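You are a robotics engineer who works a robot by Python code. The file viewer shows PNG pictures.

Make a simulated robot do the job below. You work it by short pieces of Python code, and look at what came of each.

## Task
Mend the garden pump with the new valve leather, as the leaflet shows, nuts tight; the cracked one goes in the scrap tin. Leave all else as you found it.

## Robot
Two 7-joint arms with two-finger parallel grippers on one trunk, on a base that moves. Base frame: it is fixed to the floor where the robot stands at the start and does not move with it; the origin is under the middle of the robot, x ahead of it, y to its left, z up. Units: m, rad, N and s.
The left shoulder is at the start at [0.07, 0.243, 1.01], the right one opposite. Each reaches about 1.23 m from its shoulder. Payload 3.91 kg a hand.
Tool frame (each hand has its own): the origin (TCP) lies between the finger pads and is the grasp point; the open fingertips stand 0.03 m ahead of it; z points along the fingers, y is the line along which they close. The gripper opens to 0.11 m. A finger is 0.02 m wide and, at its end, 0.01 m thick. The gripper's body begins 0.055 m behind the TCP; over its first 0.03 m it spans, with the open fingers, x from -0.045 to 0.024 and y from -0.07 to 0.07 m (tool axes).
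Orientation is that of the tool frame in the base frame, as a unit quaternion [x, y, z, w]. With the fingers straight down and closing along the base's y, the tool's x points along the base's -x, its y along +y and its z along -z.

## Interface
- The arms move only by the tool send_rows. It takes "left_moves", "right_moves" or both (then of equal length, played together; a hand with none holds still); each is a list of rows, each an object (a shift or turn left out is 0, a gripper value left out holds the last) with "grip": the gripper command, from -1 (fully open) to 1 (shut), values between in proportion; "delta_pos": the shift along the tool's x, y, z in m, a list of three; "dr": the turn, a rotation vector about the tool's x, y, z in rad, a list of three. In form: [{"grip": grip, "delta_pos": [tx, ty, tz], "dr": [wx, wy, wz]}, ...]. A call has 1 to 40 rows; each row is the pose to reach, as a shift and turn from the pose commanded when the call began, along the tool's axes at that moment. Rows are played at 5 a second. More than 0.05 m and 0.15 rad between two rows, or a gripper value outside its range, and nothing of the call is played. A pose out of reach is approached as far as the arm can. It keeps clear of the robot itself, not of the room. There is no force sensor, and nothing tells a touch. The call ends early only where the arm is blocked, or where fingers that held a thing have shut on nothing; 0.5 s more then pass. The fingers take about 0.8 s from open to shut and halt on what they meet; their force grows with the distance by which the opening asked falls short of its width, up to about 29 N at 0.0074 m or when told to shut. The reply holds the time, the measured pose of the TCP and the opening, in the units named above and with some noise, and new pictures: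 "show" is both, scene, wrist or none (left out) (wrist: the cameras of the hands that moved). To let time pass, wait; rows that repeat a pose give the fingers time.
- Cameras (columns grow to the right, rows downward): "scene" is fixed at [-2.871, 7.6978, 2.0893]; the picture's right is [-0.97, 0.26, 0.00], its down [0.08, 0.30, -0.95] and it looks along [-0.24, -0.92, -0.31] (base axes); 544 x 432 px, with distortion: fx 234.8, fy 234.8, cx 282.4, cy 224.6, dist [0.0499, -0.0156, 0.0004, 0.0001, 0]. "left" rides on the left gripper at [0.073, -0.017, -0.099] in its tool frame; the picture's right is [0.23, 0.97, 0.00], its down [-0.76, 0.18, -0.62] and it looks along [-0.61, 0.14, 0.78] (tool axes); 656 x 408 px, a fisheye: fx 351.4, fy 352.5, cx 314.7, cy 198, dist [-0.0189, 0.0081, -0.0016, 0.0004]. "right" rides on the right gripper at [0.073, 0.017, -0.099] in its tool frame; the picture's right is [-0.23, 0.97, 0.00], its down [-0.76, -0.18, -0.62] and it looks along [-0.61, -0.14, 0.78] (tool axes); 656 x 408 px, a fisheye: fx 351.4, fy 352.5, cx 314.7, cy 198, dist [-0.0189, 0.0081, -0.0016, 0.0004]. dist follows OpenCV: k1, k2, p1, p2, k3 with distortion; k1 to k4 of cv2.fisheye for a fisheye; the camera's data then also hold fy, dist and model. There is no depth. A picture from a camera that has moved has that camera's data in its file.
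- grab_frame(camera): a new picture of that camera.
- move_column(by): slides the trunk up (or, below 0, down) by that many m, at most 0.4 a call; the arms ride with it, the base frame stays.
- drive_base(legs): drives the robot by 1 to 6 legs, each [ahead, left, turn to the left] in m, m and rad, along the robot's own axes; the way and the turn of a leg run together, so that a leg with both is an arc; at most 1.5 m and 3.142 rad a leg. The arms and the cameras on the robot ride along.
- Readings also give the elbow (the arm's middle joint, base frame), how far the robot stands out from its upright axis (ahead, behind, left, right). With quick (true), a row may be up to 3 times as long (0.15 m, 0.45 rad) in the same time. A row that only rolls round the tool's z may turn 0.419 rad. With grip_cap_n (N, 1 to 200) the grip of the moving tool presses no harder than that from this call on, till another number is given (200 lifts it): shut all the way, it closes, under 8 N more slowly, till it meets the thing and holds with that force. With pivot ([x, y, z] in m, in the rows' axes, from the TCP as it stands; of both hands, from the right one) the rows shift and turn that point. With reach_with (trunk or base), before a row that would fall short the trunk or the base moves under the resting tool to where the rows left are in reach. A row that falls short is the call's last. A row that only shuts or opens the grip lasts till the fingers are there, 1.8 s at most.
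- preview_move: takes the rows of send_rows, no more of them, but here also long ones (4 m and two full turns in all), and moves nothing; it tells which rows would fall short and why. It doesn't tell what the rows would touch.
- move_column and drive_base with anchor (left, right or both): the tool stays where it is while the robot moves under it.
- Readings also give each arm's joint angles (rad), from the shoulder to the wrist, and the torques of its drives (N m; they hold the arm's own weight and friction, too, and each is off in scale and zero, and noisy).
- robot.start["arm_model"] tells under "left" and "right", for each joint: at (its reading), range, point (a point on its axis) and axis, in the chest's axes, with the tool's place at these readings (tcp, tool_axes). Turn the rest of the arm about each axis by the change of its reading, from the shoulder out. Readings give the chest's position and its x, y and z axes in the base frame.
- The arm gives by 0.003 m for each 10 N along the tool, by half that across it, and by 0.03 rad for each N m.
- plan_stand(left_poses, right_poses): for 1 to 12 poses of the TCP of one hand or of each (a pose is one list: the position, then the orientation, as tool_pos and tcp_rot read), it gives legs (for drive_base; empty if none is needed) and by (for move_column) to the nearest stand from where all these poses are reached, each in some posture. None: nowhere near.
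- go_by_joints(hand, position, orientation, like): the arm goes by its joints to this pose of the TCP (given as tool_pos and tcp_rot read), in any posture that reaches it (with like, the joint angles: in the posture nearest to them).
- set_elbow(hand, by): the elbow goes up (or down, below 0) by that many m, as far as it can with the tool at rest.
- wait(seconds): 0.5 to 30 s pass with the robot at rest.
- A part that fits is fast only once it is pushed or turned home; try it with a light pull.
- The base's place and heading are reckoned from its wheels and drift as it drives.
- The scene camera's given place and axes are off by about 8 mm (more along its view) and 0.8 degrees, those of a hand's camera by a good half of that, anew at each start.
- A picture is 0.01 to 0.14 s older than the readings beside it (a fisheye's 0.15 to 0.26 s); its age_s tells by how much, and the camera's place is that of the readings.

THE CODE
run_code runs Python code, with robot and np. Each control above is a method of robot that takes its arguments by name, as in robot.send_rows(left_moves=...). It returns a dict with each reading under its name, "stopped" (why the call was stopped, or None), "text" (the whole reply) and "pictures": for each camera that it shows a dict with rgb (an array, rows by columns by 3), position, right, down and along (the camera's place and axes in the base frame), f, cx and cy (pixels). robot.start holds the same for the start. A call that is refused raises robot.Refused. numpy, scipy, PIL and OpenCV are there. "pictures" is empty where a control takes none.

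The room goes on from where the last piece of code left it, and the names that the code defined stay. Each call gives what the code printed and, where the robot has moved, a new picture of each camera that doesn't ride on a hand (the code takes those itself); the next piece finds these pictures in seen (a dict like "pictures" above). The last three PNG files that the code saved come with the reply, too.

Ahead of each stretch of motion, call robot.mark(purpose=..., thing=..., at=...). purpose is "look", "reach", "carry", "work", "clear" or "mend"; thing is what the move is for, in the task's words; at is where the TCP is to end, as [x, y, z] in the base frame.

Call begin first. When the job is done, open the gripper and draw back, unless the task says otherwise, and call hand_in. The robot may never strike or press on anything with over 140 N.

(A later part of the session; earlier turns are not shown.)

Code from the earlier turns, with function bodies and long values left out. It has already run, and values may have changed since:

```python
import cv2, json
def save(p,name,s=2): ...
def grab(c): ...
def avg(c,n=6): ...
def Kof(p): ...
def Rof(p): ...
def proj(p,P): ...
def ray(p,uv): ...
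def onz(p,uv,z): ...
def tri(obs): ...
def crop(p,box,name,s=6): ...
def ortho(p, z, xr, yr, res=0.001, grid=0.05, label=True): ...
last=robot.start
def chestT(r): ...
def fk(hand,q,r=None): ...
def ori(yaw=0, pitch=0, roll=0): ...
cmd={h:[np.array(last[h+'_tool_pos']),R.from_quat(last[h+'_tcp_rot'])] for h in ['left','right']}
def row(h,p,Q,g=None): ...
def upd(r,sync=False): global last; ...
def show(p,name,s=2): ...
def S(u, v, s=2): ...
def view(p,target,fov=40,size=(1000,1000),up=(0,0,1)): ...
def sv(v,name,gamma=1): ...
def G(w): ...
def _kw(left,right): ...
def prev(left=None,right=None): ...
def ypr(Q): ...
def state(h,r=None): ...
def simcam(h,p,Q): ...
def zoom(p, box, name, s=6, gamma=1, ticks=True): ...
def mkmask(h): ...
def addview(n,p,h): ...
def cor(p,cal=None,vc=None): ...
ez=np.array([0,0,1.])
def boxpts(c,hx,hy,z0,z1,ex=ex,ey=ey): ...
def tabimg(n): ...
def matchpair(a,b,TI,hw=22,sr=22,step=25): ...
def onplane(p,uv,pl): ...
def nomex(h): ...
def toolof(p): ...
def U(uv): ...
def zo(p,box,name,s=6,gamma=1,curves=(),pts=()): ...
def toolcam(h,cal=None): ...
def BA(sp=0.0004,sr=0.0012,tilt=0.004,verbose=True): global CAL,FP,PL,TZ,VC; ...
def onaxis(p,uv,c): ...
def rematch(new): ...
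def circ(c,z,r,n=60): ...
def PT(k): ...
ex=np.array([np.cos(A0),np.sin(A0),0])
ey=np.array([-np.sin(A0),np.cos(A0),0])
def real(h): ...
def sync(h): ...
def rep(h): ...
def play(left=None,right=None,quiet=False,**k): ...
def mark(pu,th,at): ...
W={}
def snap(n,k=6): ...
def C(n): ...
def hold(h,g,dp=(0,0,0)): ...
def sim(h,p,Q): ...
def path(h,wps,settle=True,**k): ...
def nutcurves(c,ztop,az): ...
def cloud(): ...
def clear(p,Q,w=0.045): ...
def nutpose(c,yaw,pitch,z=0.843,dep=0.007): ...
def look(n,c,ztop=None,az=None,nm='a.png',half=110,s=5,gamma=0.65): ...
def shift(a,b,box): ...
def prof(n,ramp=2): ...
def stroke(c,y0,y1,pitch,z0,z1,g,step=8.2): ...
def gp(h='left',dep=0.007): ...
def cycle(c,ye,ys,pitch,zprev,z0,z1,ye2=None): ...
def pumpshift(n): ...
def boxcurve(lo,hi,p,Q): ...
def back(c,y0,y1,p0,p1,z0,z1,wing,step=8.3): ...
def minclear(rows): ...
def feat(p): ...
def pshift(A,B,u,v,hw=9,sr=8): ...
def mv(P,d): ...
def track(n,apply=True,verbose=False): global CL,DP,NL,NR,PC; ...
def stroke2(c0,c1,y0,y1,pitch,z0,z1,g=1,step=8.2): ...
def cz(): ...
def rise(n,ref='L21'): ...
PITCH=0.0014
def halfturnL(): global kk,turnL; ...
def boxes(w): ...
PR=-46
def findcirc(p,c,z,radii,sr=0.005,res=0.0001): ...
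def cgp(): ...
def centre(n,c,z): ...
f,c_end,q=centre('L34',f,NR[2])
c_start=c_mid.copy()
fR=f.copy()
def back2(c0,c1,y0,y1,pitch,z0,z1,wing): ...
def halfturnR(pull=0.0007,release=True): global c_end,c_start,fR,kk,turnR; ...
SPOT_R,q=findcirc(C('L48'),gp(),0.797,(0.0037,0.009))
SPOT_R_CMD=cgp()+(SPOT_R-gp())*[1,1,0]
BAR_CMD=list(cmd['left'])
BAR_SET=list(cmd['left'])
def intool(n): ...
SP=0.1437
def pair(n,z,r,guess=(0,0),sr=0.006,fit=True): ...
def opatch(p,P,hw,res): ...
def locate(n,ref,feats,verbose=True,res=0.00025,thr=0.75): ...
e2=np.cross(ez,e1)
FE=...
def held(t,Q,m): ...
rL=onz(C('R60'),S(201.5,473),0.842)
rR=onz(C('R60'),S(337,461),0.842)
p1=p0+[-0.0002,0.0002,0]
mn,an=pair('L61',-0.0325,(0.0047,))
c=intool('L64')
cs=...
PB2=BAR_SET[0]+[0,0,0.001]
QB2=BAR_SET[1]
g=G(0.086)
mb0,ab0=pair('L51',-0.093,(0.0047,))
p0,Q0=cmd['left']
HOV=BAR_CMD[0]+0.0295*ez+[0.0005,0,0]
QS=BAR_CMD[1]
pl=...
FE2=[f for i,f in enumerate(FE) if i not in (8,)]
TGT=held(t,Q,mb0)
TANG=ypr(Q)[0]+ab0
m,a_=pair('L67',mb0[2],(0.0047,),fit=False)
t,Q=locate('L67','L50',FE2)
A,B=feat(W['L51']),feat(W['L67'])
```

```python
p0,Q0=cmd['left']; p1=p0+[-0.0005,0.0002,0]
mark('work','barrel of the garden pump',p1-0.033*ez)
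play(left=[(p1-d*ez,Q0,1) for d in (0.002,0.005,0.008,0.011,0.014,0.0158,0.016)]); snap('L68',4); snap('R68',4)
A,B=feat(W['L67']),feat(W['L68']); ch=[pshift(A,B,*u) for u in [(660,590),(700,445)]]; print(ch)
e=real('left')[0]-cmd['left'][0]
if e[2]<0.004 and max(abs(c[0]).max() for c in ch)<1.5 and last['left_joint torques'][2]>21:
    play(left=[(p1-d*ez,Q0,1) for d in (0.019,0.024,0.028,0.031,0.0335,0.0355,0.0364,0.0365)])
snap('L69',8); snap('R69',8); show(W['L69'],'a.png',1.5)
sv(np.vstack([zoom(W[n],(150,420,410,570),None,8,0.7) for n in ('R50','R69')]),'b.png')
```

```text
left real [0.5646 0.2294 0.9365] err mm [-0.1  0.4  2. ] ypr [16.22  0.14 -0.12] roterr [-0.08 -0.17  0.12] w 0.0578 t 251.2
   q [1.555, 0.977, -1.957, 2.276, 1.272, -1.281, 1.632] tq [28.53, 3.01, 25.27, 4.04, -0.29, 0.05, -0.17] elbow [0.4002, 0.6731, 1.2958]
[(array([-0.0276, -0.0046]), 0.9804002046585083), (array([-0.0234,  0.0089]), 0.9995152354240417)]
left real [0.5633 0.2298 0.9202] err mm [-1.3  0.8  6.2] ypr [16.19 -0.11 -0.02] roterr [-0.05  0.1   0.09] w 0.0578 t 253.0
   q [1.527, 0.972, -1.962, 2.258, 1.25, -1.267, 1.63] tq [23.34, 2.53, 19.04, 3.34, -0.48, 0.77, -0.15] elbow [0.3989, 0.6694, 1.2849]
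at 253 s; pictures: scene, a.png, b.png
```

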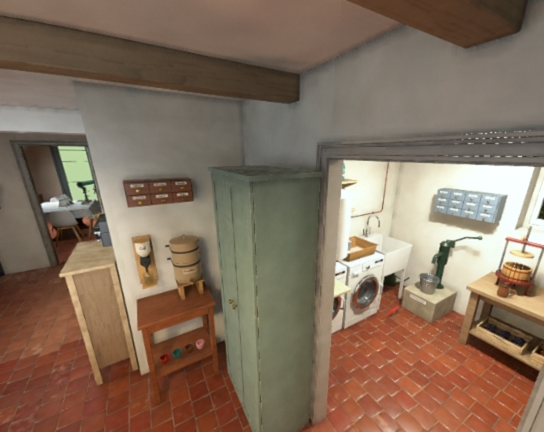

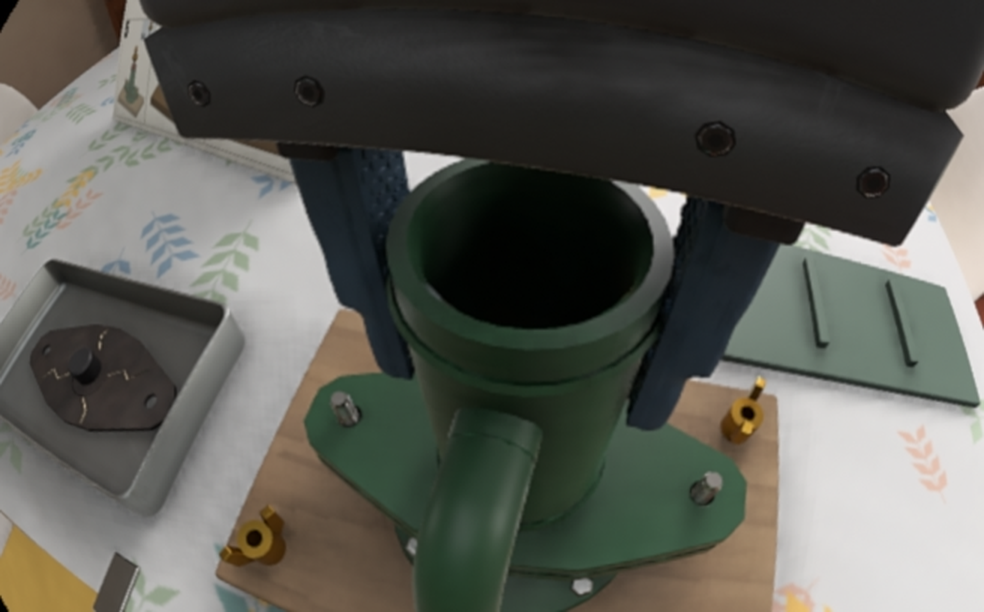

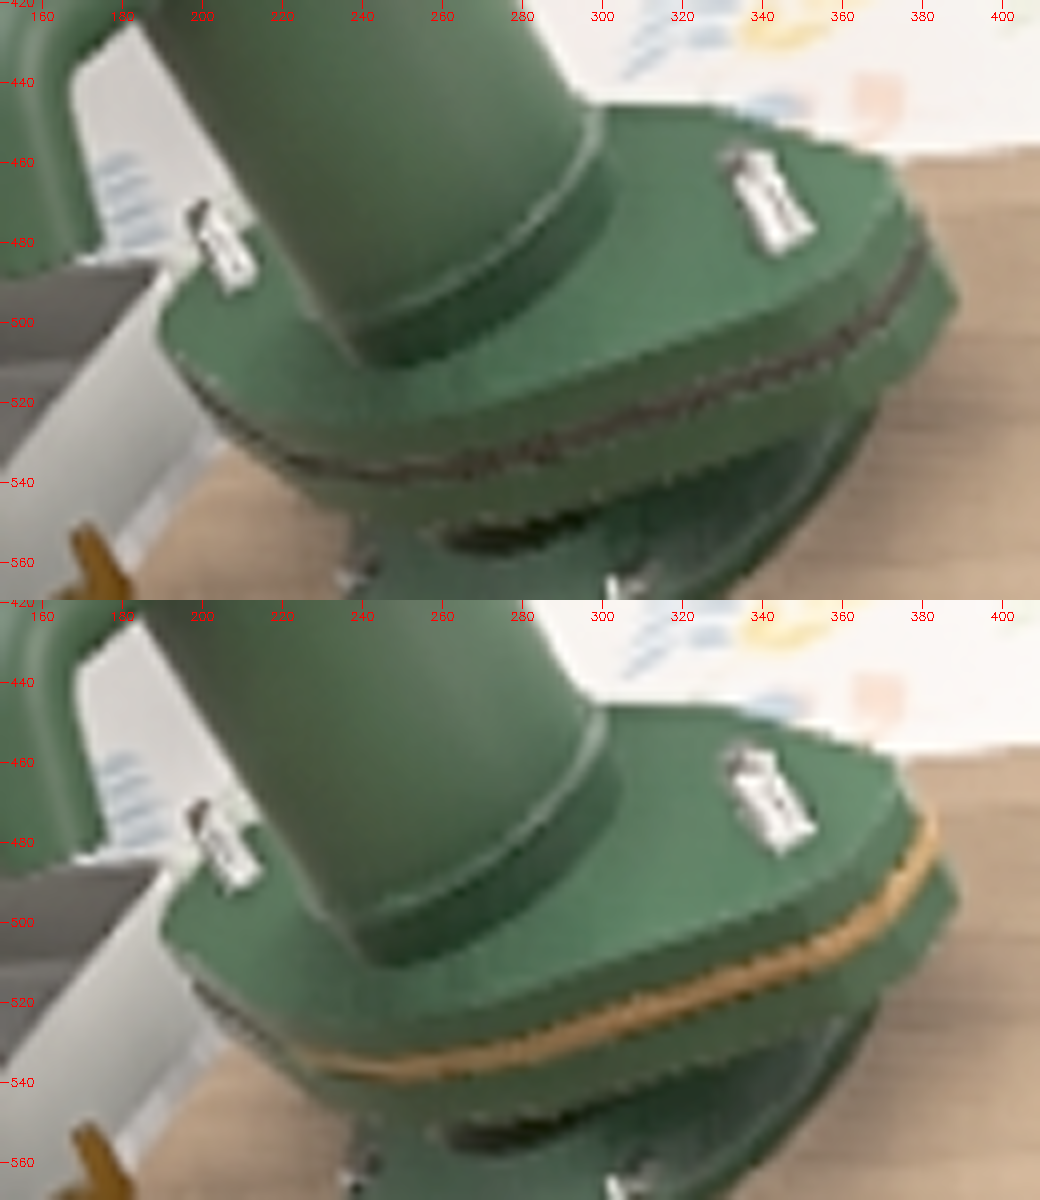

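```python
PC=np.array([0.5658,0.2295,0]); NL=PC+SP/2*e2+0.8435*ez; NR=PC-SP/2*e2+0.8435*ez; CL=cloud()
p0,Q0=cmd['left']; p0=p0+0.005*ez; g=G(0.086)
mark('clear','barrel of the garden pump',p0+0.08*ez); play(left=[(p0,Q0,1),(p0,Q0,g)],quiet=True); snap('L70',8); snap('R70',8)
pg,Qg=nutpose(SPOT_R_CMD,-25,PR,0.7932); g2=G(0.034)
wl=[(p0+0.08*ez,None,g,0.025),([0.65,0.17,0.975],ori(0,-18),G(0.05)),(pg+0.05*ez+0.012*ex,ori(-25,-44),g2),(pg,Qg,g2,0.015)]
pl=path('left',wl,v=0.03,w=0.13,blend=0.8); print(len(pl),minclear(pl)); r=prev(pl)
if 'short' not in r['text'] and minclear(pl)[0]>8:
    mark('reach','right wing nut',pg); play(left=pl); snap('L71'); f,cc,q=centre('L71',SPOT_R,0.7965); print(gp())
    look('L71',f,0.7965,-2.5,'a.png',half=130,s=5); zoom(snap('R71'),(300,360,520,560),'b.png',6,0.7)
```

```text
18 (12.9, 't1', 2)
every row is in reach
left real [0.6649 0.1389 0.8109] err mm [0.9 0.7 1.8] ypr [-24.84 -45.82  -0.05] roterr [-0.11 -0.14  0.2 ] w 0.0349 t 257.7
   q [1.384, 0.469, -1.99, 1.536, 1.874, -1.702, 0.627] tq [34.98, 4.11, 20.28, 1.31, 0.03, -0.59, -0.14] elbow [0.5558, 0.456, 1.2068]
nut seen [0.6501 0.1475 0.7965] q 0.95 nut-hand mm [0.1 1.7 0. ]
[0.6499 0.1458 0.7949]
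at 258 s; pictures: scene, a.png, b.png
```

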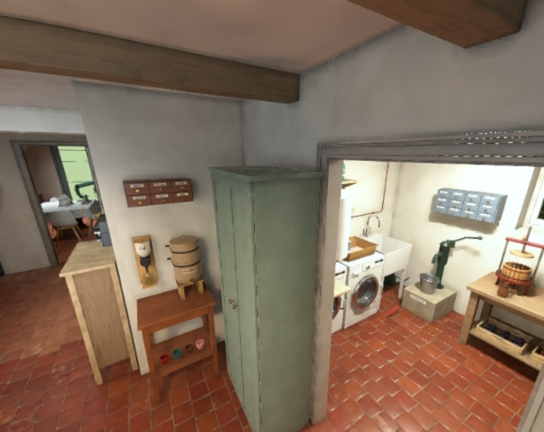

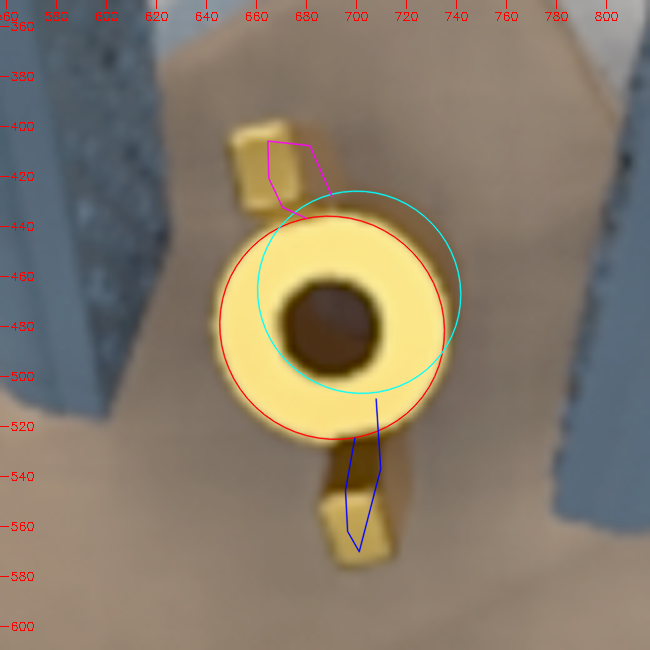

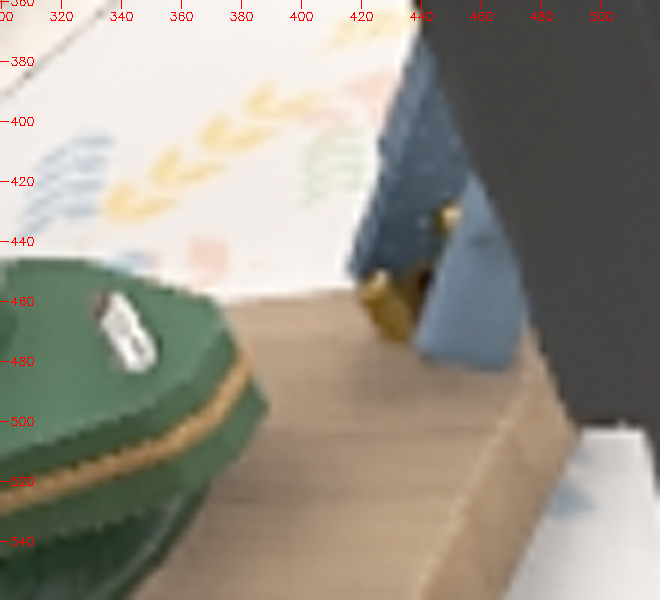

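```python
ph,Qh=nutpose(c_end,20,PR,0.8585)
mark('carry','right wing nut',ph); play(left=[nutpose(cc,-25,PR,0.7932)+(1,)])
p0,Q0=cmd['left']
pl=path('left',[(p0+0.02*ez,None,None,0.012),(p0+0.075*ez-0.01*ex,ori(5,PR)),(ph+0.014*ez,Qh,None,0.018),(ph,Qh,None,0.005)],v=0.022,blend=0.7); print(minclear(pl))
if 0.015<last['left_width']<0.0172 and minclear(pl)[0]>6:
    play(left=pl); snap('L72',10); snap('R72',10); print(gp()); f,cc,q=centre('L72',gp(),gp()[2]+0.0016)
    a=C('L72'); zo(a,(560,330,840,610),'a.png',6,0.7,[circ(f,f[2],0.004),circ(f,f[2]-0.016,0.004),circ(f,0.842,0.003)])
    zo(C('R72'),(280,400,400,520),'b.png',12,0.7,[np.array([rR-0.014*ez,rR+0.025*ez])])
```

```text
left real [0.6637 0.1414 0.8116] err mm [-0.5  1.5  2.4] ypr [-24.91 -45.85  -0.15] roterr [-0.16 -0.09  0.2 ] w 0.0162 t 258.5
   q [1.384, 0.471, -1.99, 1.536, 1.874, -1.702, 0.625] tq [35.23, 2.94, 20.2, 1.05, 0.26, -0.79, -0.13] elbow [0.5544, 0.4534, 1.2074]
(7.5, 'body', 11)
left real [0.5995 0.1648 0.8761] err mm [-0.6 -0.4  1.6] ypr [ 19.4  -46.04  -0.49] roterr [-0.33 -0.08 -0.25] w 0.0161 t 261.7
   q [1.379, 0.773, -1.883, 1.805, 2.108, -1.37, 1.206] tq [30.11, 5.64, 21.49, 2.57, 0.5, -0.5, -0.19] elbow [0.4703, 0.5942, 1.2254]
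[0.5839 0.1591 0.8602]
nut seen [0.5842 0.1592 0.8618] q 0.75 nut-hand mm [0.3 0.1 0. ]
at 262 s; pictures: scene, a.png, b.png
```

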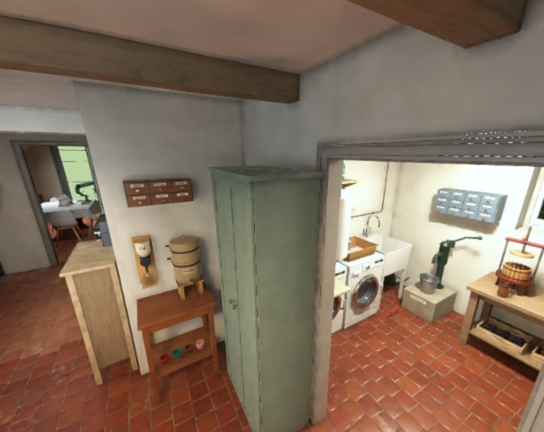

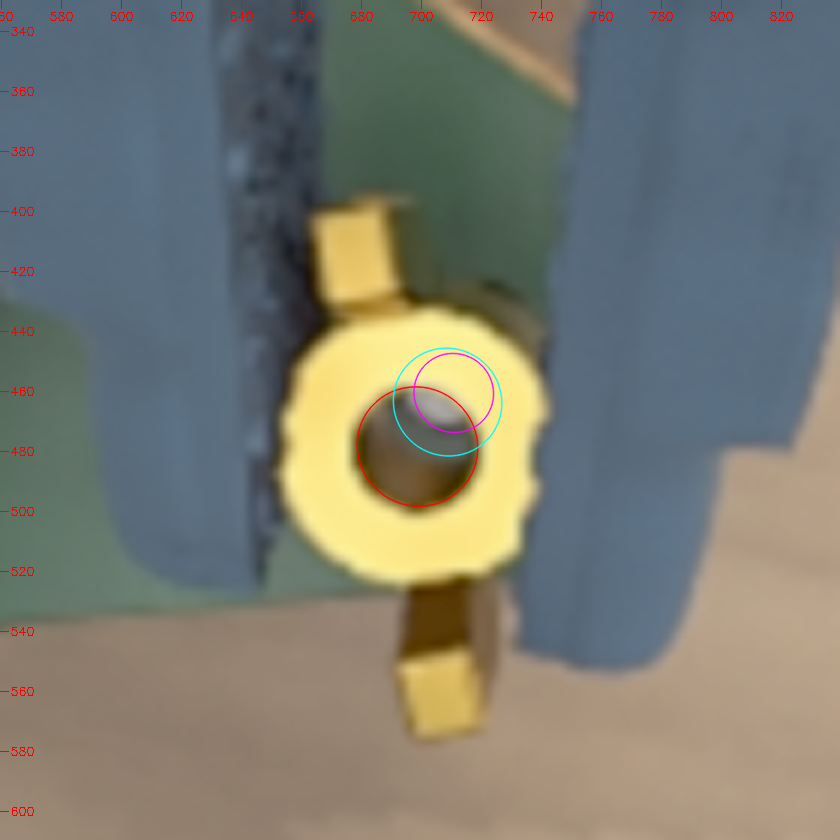

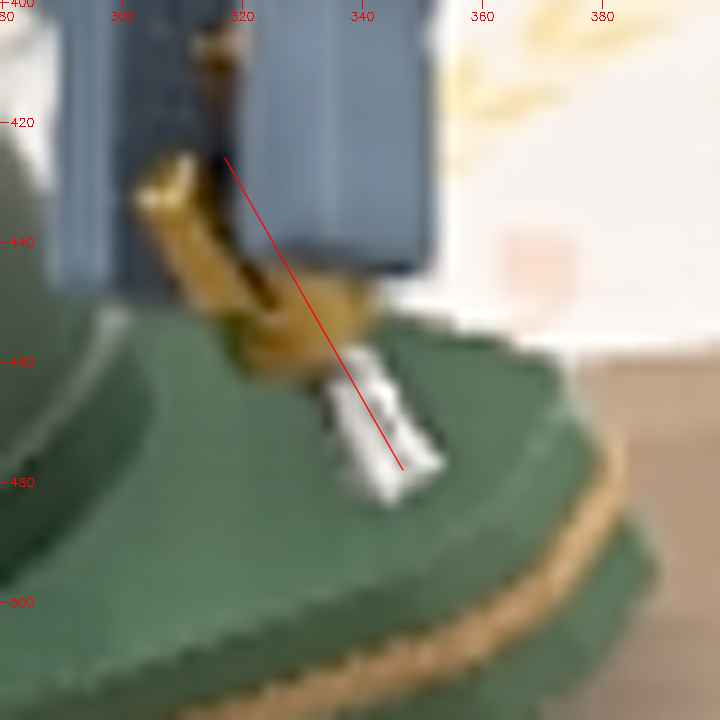

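```python
c_end=c_end+[0.0007,0.0005,0]
mark('work','right wing nut',nutpose(c_end,20,PR,0.844)[0])
play(left=[nutpose(c_end,20,PR,0.8585-d)+(1,) for d in (0.001,0.003,0.006,0.009,0.012,0.0138,0.014)]); snap('L73',8); snap('R73',8); print(gp()); f,cc,q=centre('L73',gp(),gp()[2]+0.0016)
a=C('L73'); zo(a,(560,330,840,610),'a.png',6,0.7,[circ(f,f[2],0.004),circ(f,0.842,0.003)])
sv(np.hstack([zoom(W[n],(280,400,400,520),None,10,0.7) for n in ('R44','R73')]),'b.png')
```

```text
left real [0.5987 0.1667 0.8634] err mm [-2.1  1.   2.9] ypr [ 19.38 -46.13  -0.51] roterr [-0.38  0.   -0.25] w 0.0161 t 263.3
   q [1.36, 0.764, -1.885, 1.785, 2.101, -1.368, 1.192] tq [31.01, 6.63, 22.01, 1.67, 0.03, -0.14, -0.21] elbow [0.4724, 0.5927, 1.2188]
[0.5831 0.161  0.8474]
nut seen [0.583  0.1612 0.849 ] q 0.84 nut-hand mm [-0.1  0.2  0. ]
at 263 s; pictures: scene, a.png, b.png
```

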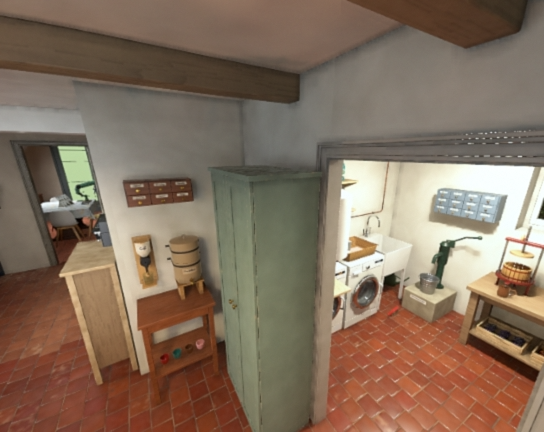

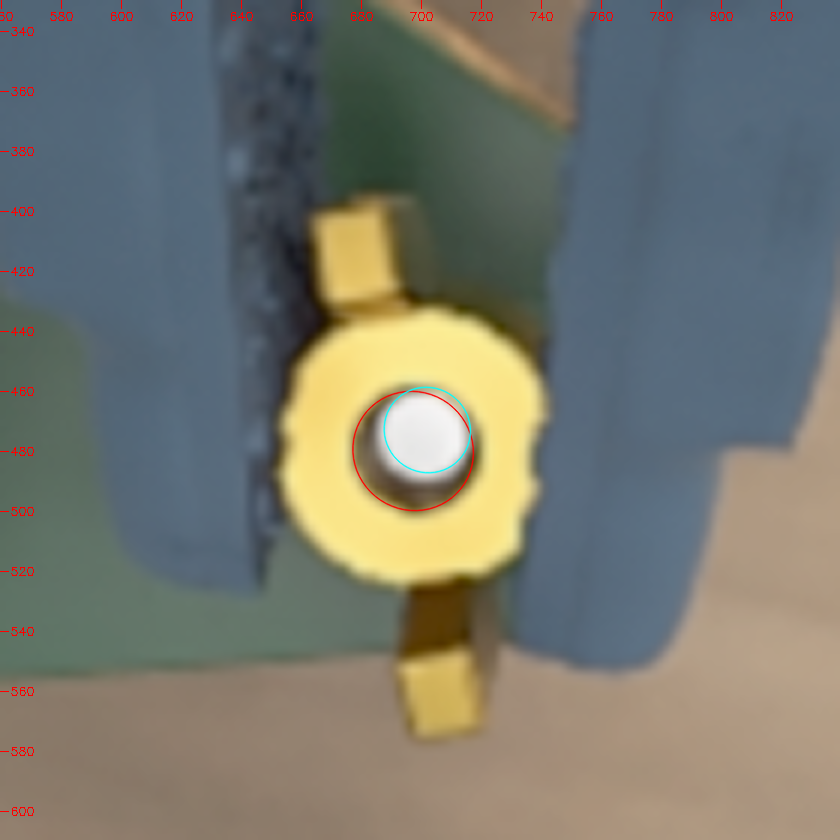

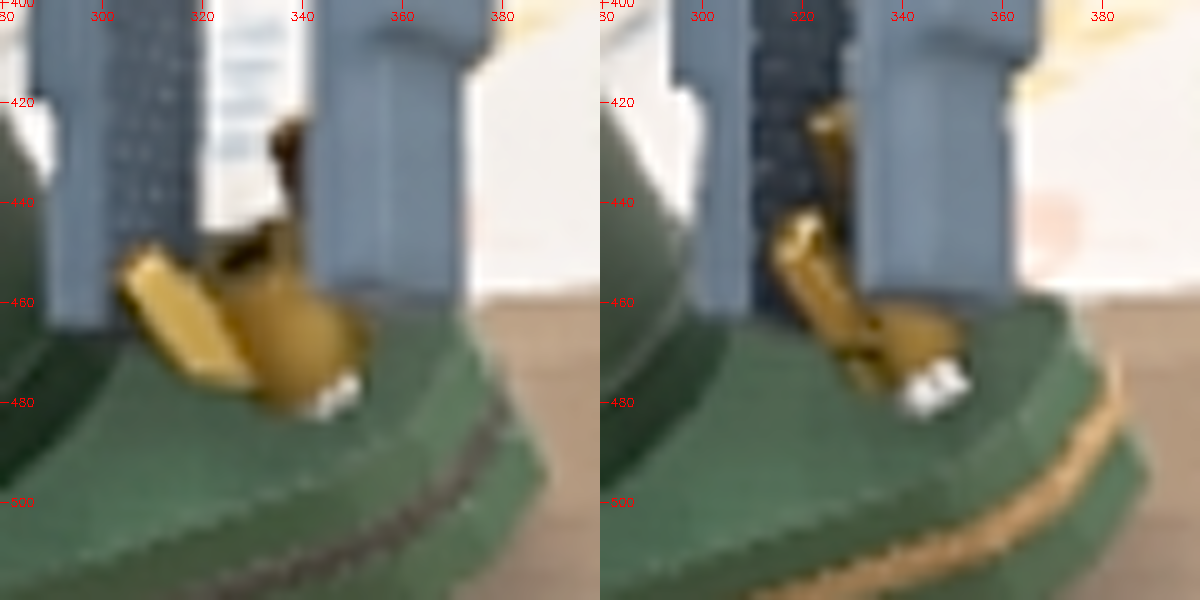

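```python
play(left=[nutpose(c_end,20,PR,z)+(1,) for z in (0.8428,0.8415)]); print(gp()); snap('L74',4); snap('R74',8)
play(left=stroke2(c_end,c_start,20,-160,PR,0.8415,0.8408)); print(gp()); tightR=180; snap('L75',4); snap('R75',8)
f,cc,q=centre('L75',gp(),0.847); sv(np.hstack([zoom(W[n],(560,330,840,610),None,4,0.7) for n in ('L74','L75','L45')]),'a.png')
sv(np.vstack([np.hstack([zoom(W[n],(280,420,400,520),None,10,0.7) for n in ns]) for ns in (('R44','R74'),('R45','R75'))]),'b.png')
```

```text
left real [0.6018 0.1664 0.8624] err mm [1.  0.7 5. ] ypr [ 19.26 -46.14  -0.57] roterr [-0.42  0.   -0.33] w 0.0161 t 263.9
   q [1.358, 0.764, -1.885, 1.782, 2.101, -1.368, 1.189] tq [29.78, 7.76, 20.55, -1.11, -1.39, 1.15, -0.12] elbow [0.4731, 0.5911, 1.2194]
[0.5862 0.1607 0.8465]
left real [0.5697 0.1549 0.8608] err mm [-1.2  1.1  4. ] ypr [-159.5   -46.58    0.01] roterr [ 0.19 -0.55  0.49] w 0.0161 t 269.4
   q [1.534, 0.546, -2.337, 2.297, 0.372, -1.649, -0.709] tq [26.81, -3.35, 13.56, 4.69, -0.43, 0.56, 0.01] elbow [0.5449, 0.501, 1.2738]
[0.5853 0.1608 0.845 ]
nut seen [0.5852 0.1605 0.847 ] q 0.82 nut-hand mm [-0.1 -0.3  0. ]
at 269 s; pictures: scene, a.png, b.png
```

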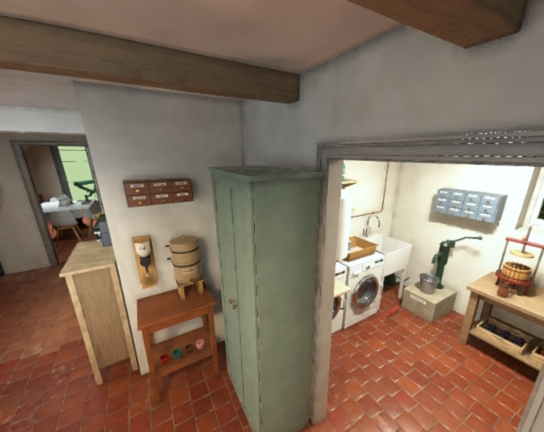

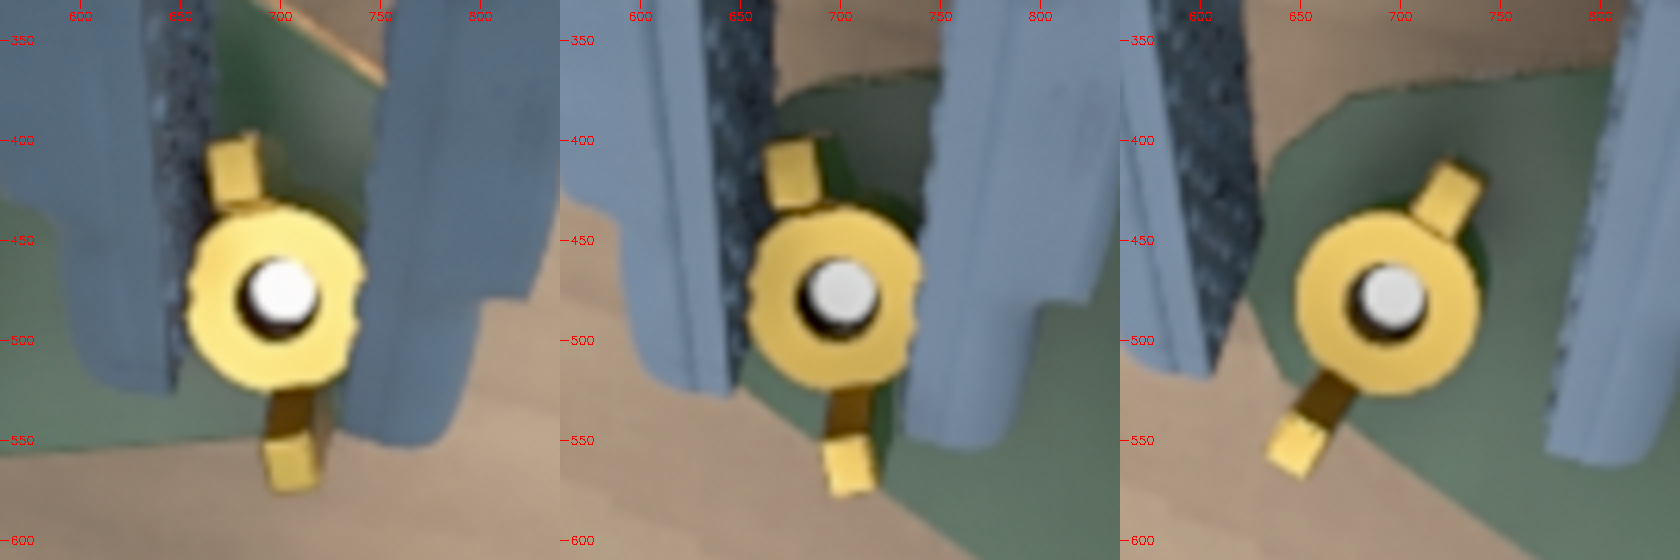

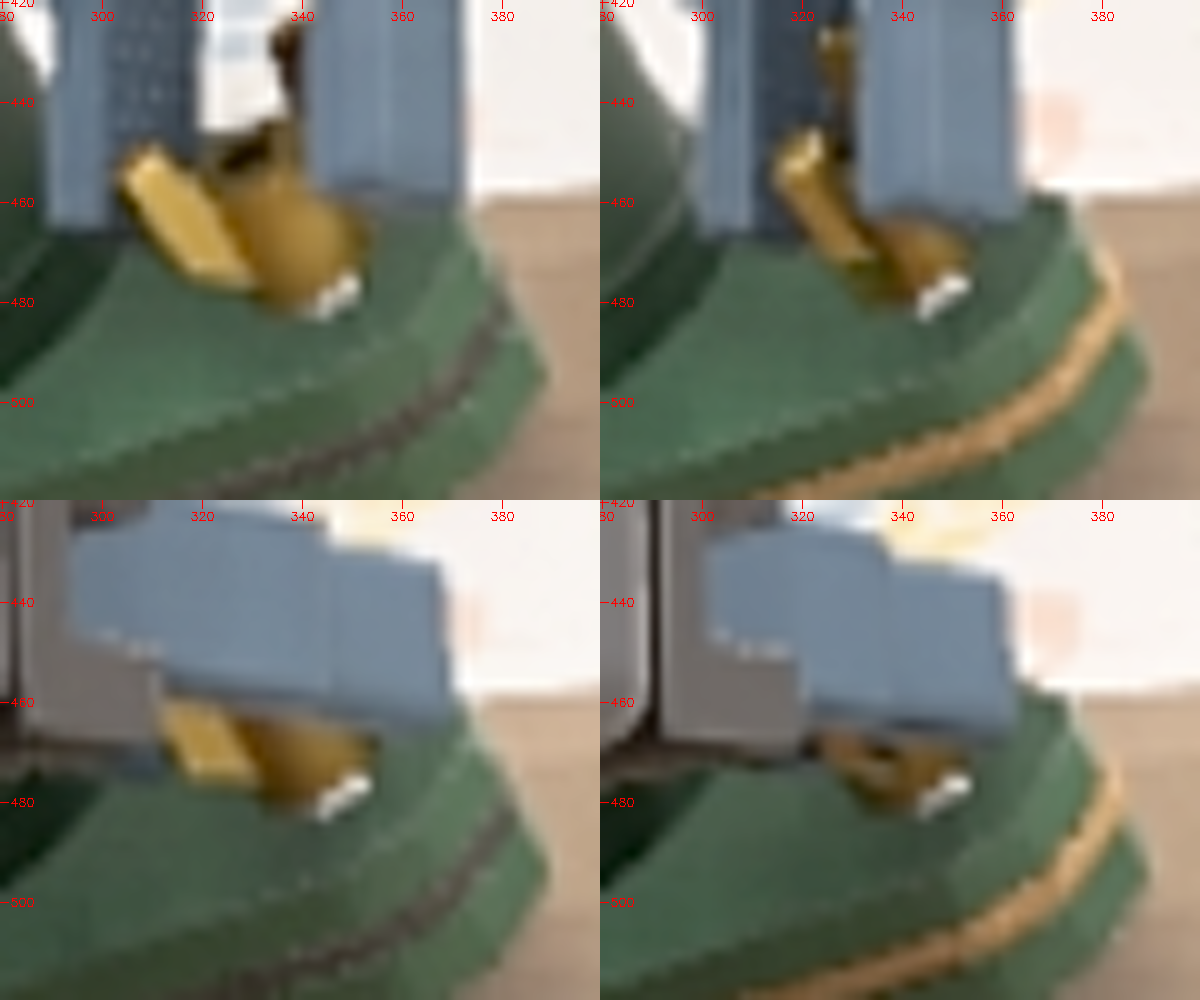

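```python
play(left=[nutpose(c_start,-160,PR,z)+(1,) for z in (0.8435,0.8458,0.846)]); print(gp()); snap('L76',4); snap('R76',8)
sv(np.hstack([zoom(W[n],(280,420,400,520),None,10,0.7) for n in ('R75','R76')]),'b.png')
```

```text
left real [0.5713 0.1564 0.8599] err mm [ 0.4  2.6 -2.1] ypr [-159.73  -46.25   -0.07] roterr [ 0.14 -0.22  0.32] w 0.0161 t 270.4
   q [1.468, 0.602, -2.258, 2.302, 0.337, -1.676, -0.789] tq [31.85, 3.59, 21.19, 6.02, -2.26, -2.0, -0.05] elbow [0.5264, 0.5236, 1.2454]
[0.5868 0.1622 0.844 ]
at 270 s; pictures: scene, b.png
```

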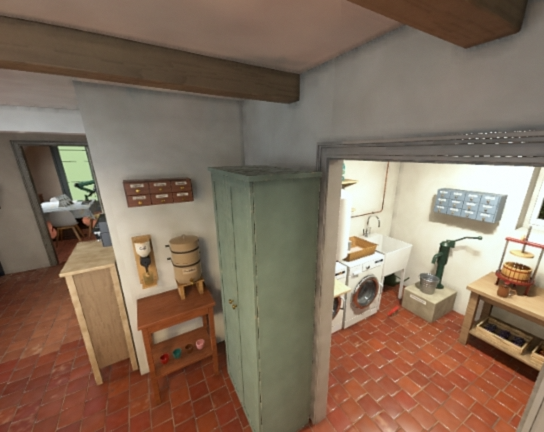

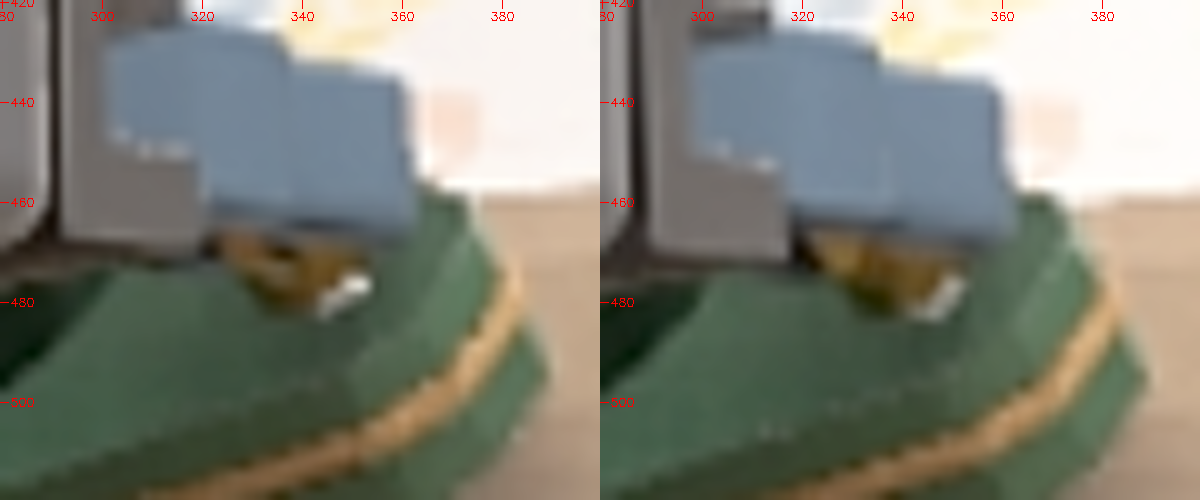

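```python
kk=77
def wingrel(n,ref='L75'):
    # turn of the nut in the hand against a reference picture (deg, + = anticlockwise from above)
    out=[]
    for m in (ref,n):
        p,Q=nutpose([0,0,0],0,PR,0.0); c=sim('left',p,Q); c['rgb']=W[m]['rgb']; f,q=findcirc(c,np.zeros(3),0.0015,(0.0037,0.009))
        th=np.radians(np.arange(-50,50,0.25)); pr_=0
        for s in (1,-1):
            for r in (0.0125,0.0135,0.0145):
                uv=proj(c,np.stack([f[0]+s*r*np.cos(th),f[1]+s*r*np.sin(th),0*th+0.0115],-1)).astype(np.float32)
                v=cv2.remap(c['rgb'],uv[None,:,0],uv[None,:,1],cv2.INTER_LINEAR)[0].astype(float); y=np.clip(v[:,0]-v[:,2],0,None); pr_=pr_+y/max(y.max(),1)
        w=np.clip(pr_-0.6*pr_.max(),0,None); out.append(np.degrees((w*th).sum()/w.sum()))
    return round(out[1]-out[0],1)
def regripR():
    global kk,c_start,c_end,fR
    dz=(1080-tightR)/360*PITCH; z0=0.8408+max(dz,0)
    play(left=[nutpose(c_start,-160,PR,z0)+(G(0.034),)],quiet=True); snap('L%d'%kk,2); f,cs,q=centre('L%d'%kk,fR,NR[2]+dz); kk+=1
    if q>0.5: c_start=c_start+0.5*(cs-c_start)
    play(left=back2(cgp(),c_end,-160,20,PR,z0,z0,42.5),quiet=True); snap('L%d'%kk,3); f,ce,q=centre('L%d'%kk,fR,NR[2]+dz); wr=wingrel('L%d'%kk); print('z',gp()[2],'wing',wr); snap('R%d'%kk,6); kk+=1
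    if last['stopped'] or q<0.5 or np.linalg.norm(ce-c_end)>0.004 or abs(wr)>8: print('CHECK'); return None
    c_end=c_end+0.7*(ce-c_end); return z0
print(wingrel('L74'),wingrel('L45'))
rs=[]
for i in range(4):
    z0=regripR()
    if z0 is None: break
    rs.append('R%d'%(kk-1))
    play(left=[nutpose(c_end,20,PR,z0)+(1,)]+stroke2(c_end,c_start,20,-160,PR,z0,z0-0.0007)); tightR+=180
    snap('L%d'%kk,3); snap('R%d'%kk,6); wr=wingrel('L%d'%kk); kk+=1; print('tight',tightR,'wing',wr)
    if last['stopped'] or abs(last['left_width']-0.016)>0.0008 or abs(wr)>4 or abs(last['left_joint torques'][6])>0.2: break
sv(np.hstack([zoom(W[n],(300,420,390,510),None,8,0.7) for n in rs]),'a.png'); zoom(W['L%d'%(kk-1)],(560,330,840,610),'b.png',4,0.7); print(kk)
```

```text
-0.2 -41.6
nut seen [0.5869 0.161  0.847 ] q 0.89 nut-hand mm [-0.5  0.7  0. ]
nut seen [0.5854 0.1616 0.847 ] q 0.87 nut-hand mm [-0.9  0.7  0. ]
z 0.8458625722388197 wing 0.6
left real [0.5701 0.1563 0.8606] err mm [-0.5  2.   1. ] ypr [-160.09  -45.99   -0.06] roterr [ 0.04  0.02 -0.05] w 0.0158 t 283.2
   q [1.55, 0.545, -2.347, 2.302, 0.38, -1.634, -0.705] tq [30.28, 2.62, 19.06, 3.1, -2.51, -1.1, -0.04] elbow [0.5464, 0.4996, 1.2763]
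tight 360 wing -0.2
nut seen [0.5858 0.1617 0.8463] q 0.9 nut-hand mm [-1.1  0.8 -0. ]
nut seen [0.5851 0.1613 0.8463] q 0.88 nut-hand mm [0.7 0.8 0. ]
z 0.8438814362138909 wing -0.1
left real [0.5717 0.1561 0.8609] err mm [1.7 1.4 2.1] ypr [-159.9   -46.32    0.07] roterr [ 0.06 -0.32  0.05] w 0.0158 t 296.2
   q [1.552, 0.536, -2.36, 2.3, 0.375, -1.635, -0.691] tq [27.59, 2.47, 14.03, 7.08, -0.64, -0.64, -0.16] elbow [0.5472, 0.4965, 1.2839]
tight 540 wing -0.2
nut seen [0.588  0.1609 0.8456] q 0.91 nut-hand mm [ 1.1 -0.8  0. ]
nut seen [0.5853 0.1608 0.8456] q 0.9 nut-hand mm [ 0.3 -1.6  0. ]
z 0.8438087590240195 wing 0.1
left real [0.5695 0.1546 0.8598] err mm [-1.1  0.3  1.6] ypr [-160.29  -45.99   -0.17] roterr [ 0.11  0.05 -0.17] w 0.0157 t 309.3
   q [1.545, 0.541, -2.349, 2.299, 0.377, -1.634, -0.703] tq [29.87, 2.65, 18.15, 3.97, -1.87, -1.23, -0.08] elbow [0.5449, 0.4991, 1.2758]
tight 720 wing -0.1
nut seen [0.5844 0.1604 0.8449] q 0.92 nut-hand mm [-0.1 -0.1  0. ]
nut seen [0.586  0.1604 0.8449] q 0.91 nut-hand mm [0.4 0.1 0. ]
z 0.8434202498385822 wing 0.2
left real [0.57   0.1557 0.8581] err mm [-0.5  1.6  0.6] ypr [-159.77  -46.      0.03] roterr [-0.02 -0.    0.21] w 0.0158 t 323.5
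   q [1.532, 0.548, -2.339, 2.297, 0.372, -1.639, -0.712] tq [29.19, 1.78, 16.66, 4.1, -1.39, -0.94, -0.02] elbow [0.5443, 0.5018, 1.2732]
tight 900 wing -0.2
89
at 323 s; pictures: scene, a.png, b.png
```

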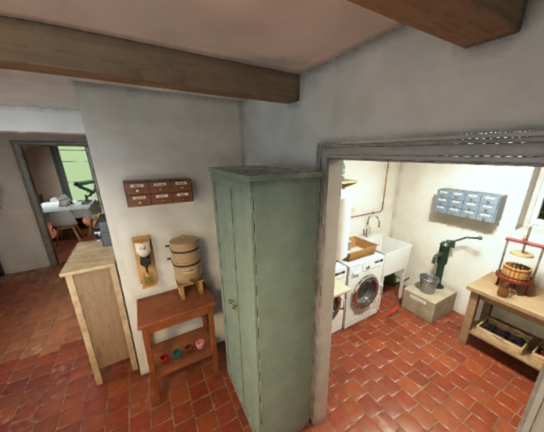

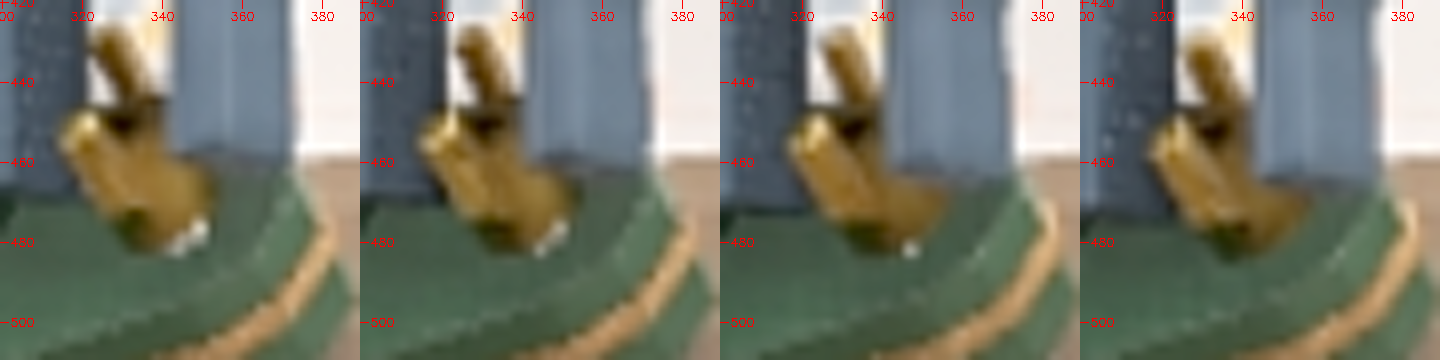

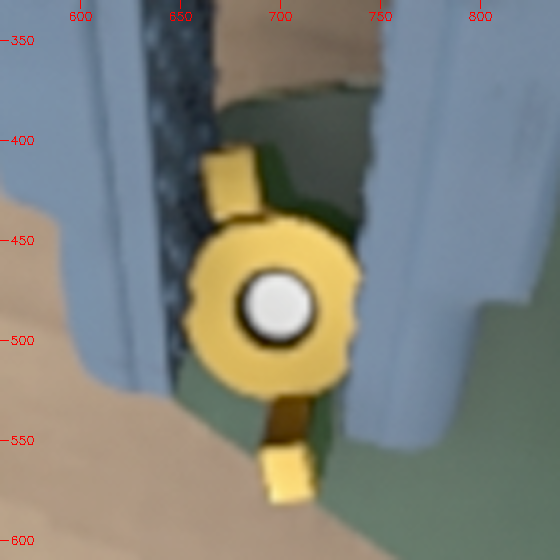

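```python
def cR(y): return c_end+(c_start-c_end)*(20-y)/180
def seg(y0,y1,z0,first=False):
    global kk,tightR
    zf=lambda y:z0-0.0007*(20-y)/180
    play(left=([nutpose(cR(y0),y0,PR,zf(y0))+(1,)] if first else [])+stroke2(cR(y0),cR(y1),y0,y1,PR,zf(y0),zf(y1))); tightR+=y0-y1
    snap('L%d'%kk,3); snap('R%d'%kk,3); wr=wingrel('L%d'%kk); kk+=1; print('tight',tightR,'wing',wr,'q7',last['left_joint torques'][6],'w',last['left_width'])
    return last['stopped'] or abs(last['left_width']-0.0159)>0.0007 or abs(wr)>3 or abs(last['left_joint torques'][6]+0.1)>0.2
z0=regripR()
if z0 is not None:
    ys=[20,-70,-105,-125,-145,-160]
    for i in range(5):
        yR=ys[i+1]
        if seg(ys[i],ys[i+1],z0,i==0): break
zoom(W['L%d'%(kk-1)],(560,330,840,610),'b.png',4,0.7); print(kk,yR)
```

```text
nut seen [0.5875 0.1617 0.8442] q 0.92 nut-hand mm [0.2 0.4 0. ]
nut seen [0.5852 0.1614 0.8442] q 0.91 nut-hand mm [-0.8  0.1  0. ]
z 0.8437856350823488 wing 0.1
left real [0.5914 0.146  0.8601] err mm [0.1 1.5 2.9] ypr [-69.98 -45.96  -0.15] roterr [-0.08  0.08  0.13] w 0.0159 t 333.3
   q [1.51, 0.426, -2.128, 1.888, 1.536, -1.81, 0.305] tq [33.14, 3.91, 17.42, 0.49, -0.74, -0.91, -0.08] elbow [0.5722, 0.4361, 1.2647]
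tight 990 wing 0.3 q7 -0.08 w 0.0159
left real [0.5824 0.1446 0.8588] err mm [0.9 0.5 1.9] ypr [-105.25  -45.92   -0.19] roterr [-0.05  0.15 -0.11] w 0.0159 t 335.2
   q [1.583, 0.36, -2.269, 2.056, 1.18, -1.775, -0.014] tq [33.24, 2.86, 17.35, 0.37, -1.44, -0.87, 0.01] elbow [0.5849, 0.4064, 1.299]
tight 1025 wing -0.3 q7 0.01 w 0.0159
left real [0.5766 0.1481 0.8577] err mm [0.1 1.5 0.8] ypr [-124.92  -45.95   -0.1 ] roterr [-0.    0.08  0.16] w 0.0159 t 336.5
   q [1.628, 0.342, -2.365, 2.155, 0.946, -1.712, -0.178] tq [31.35, 2.0, 15.47, 1.08, -1.1, -0.59, -0.14] elbow [0.5885, 0.3989, 1.3214]
tight 1045 wing -1.6 q7 -0.14 w 0.0159
left real [0.5722 0.1523 0.8592] err mm [-0.4  1.7  2.4] ypr [-144.84  -46.06   -0.06] roterr [ 0.07 -0.02  0.2 ] w 0.0159 t 337.9
   q [1.574, 0.445, -2.349, 2.244, 0.614, -1.714, -0.463] tq [29.27, 0.62, 15.99, 2.82, -1.42, -0.21, -0.12] elbow [0.5709, 0.4527, 1.2915]
tight 1065 wing -0.2 q7 -0.12 w 0.0159
left real [0.57   0.1557 0.8594] err mm [-0.6  1.3  2.6] ypr [-160.05  -46.06   -0.11] roterr [ 0.09 -0.03  0.03] w 0.0159 t 339.1
   q [1.52, 0.562, -2.32, 2.299, 0.365, -1.648, -0.731] tq [28.52, 3.7, 16.27, 2.92, -1.22, -0.76, -0.15] elbow [0.5393, 0.5085, 1.2641]
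tight 1080 wing 0.3 q7 -0.15 w 0.0159
96 -160
at 339 s; pictures: scene, b.png
```

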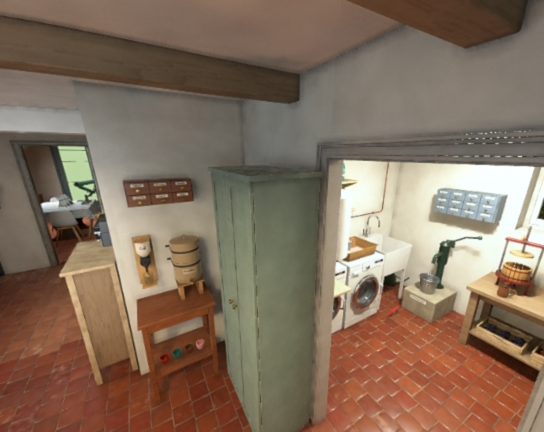

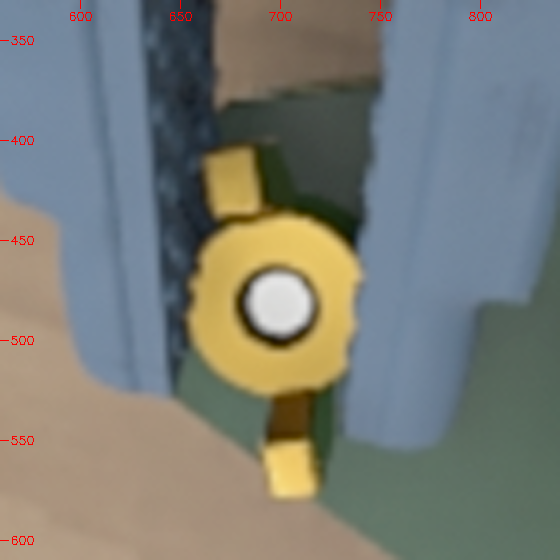

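```python
z0=regripR(); nR1080=kk-1
if z0 is not None:
    ys=[20,5,-15,-35,-55,-75,-100]
    for i in range(len(ys)-1):
        yR=ys[i+1]
        if seg(ys[i],ys[i+1],z0,i==0): break
zoom(W['L%d'%(kk-1)],(560,330,840,610),'b.png',4,0.7); print(kk,yR)
sv(np.hstack([zoom(W[n],(130,400,500,680),None,3,0.7) for n in ('R34','R%d'%nR1080,'R%d'%(kk-1))]),'a.png')
```

```text
nut seen [0.5848 0.1615 0.8435] q 0.93 nut-hand mm [-0.7 -0.3  0. ]
nut seen [0.5843 0.1619 0.8435] q 0.9 nut-hand mm [-0.3  0.2  0. ]
z 0.8428582340253813 wing 0.7
left real [0.6002 0.1629 0.859 ] err mm [-1.2  1.3  2.3] ypr [  5.49 -45.98  -0.46] roterr [-0.32 -0.05  0.82] w 0.0157 t 348.0
   q [1.403, 0.695, -1.944, 1.761, 2.066, -1.471, 1.038] tq [31.18, 7.82, 19.48, 3.07, 0.48, -0.72, -0.19] elbow [0.4967, 0.5624, 1.2282]
tight 1095 wing 0.6 q7 -0.19 w 0.0157
left real [0.6018 0.1575 0.8585] err mm [0.7 1.6 1.8] ypr [-14.29 -45.6   -0.53] roterr [-0.46 -0.29  1.09] w 0.0161 t 349.4
   q [1.433, 0.609, -1.984, 1.756, 1.969, -1.609, 0.846] tq [32.7, 3.79, 18.91, 4.07, 0.3, -1.47, -0.22] elbow [0.5294, 0.5234, 1.2363]
tight 1115 wing 2.8 q7 -0.22 w 0.0161
left real [0.6006 0.1521 0.8581] err mm [1.9 1.5 1.5] ypr [-33.56 -45.87  -0.34] roterr [-0.27  0.03  1.69] w 0.0179 t 350.6
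   q [1.456, 0.531, -2.028, 1.772, 1.843, -1.714, 0.658] tq [31.68, 2.14, 16.94, 3.53, -0.25, -0.93, -0.28] elbow [0.5456, 0.4892, 1.2436]
tight 1135 wing 8.2 q7 -0.28 w 0.0179
101 -35
at 351 s; pictures: scene, b.png, a.png
```

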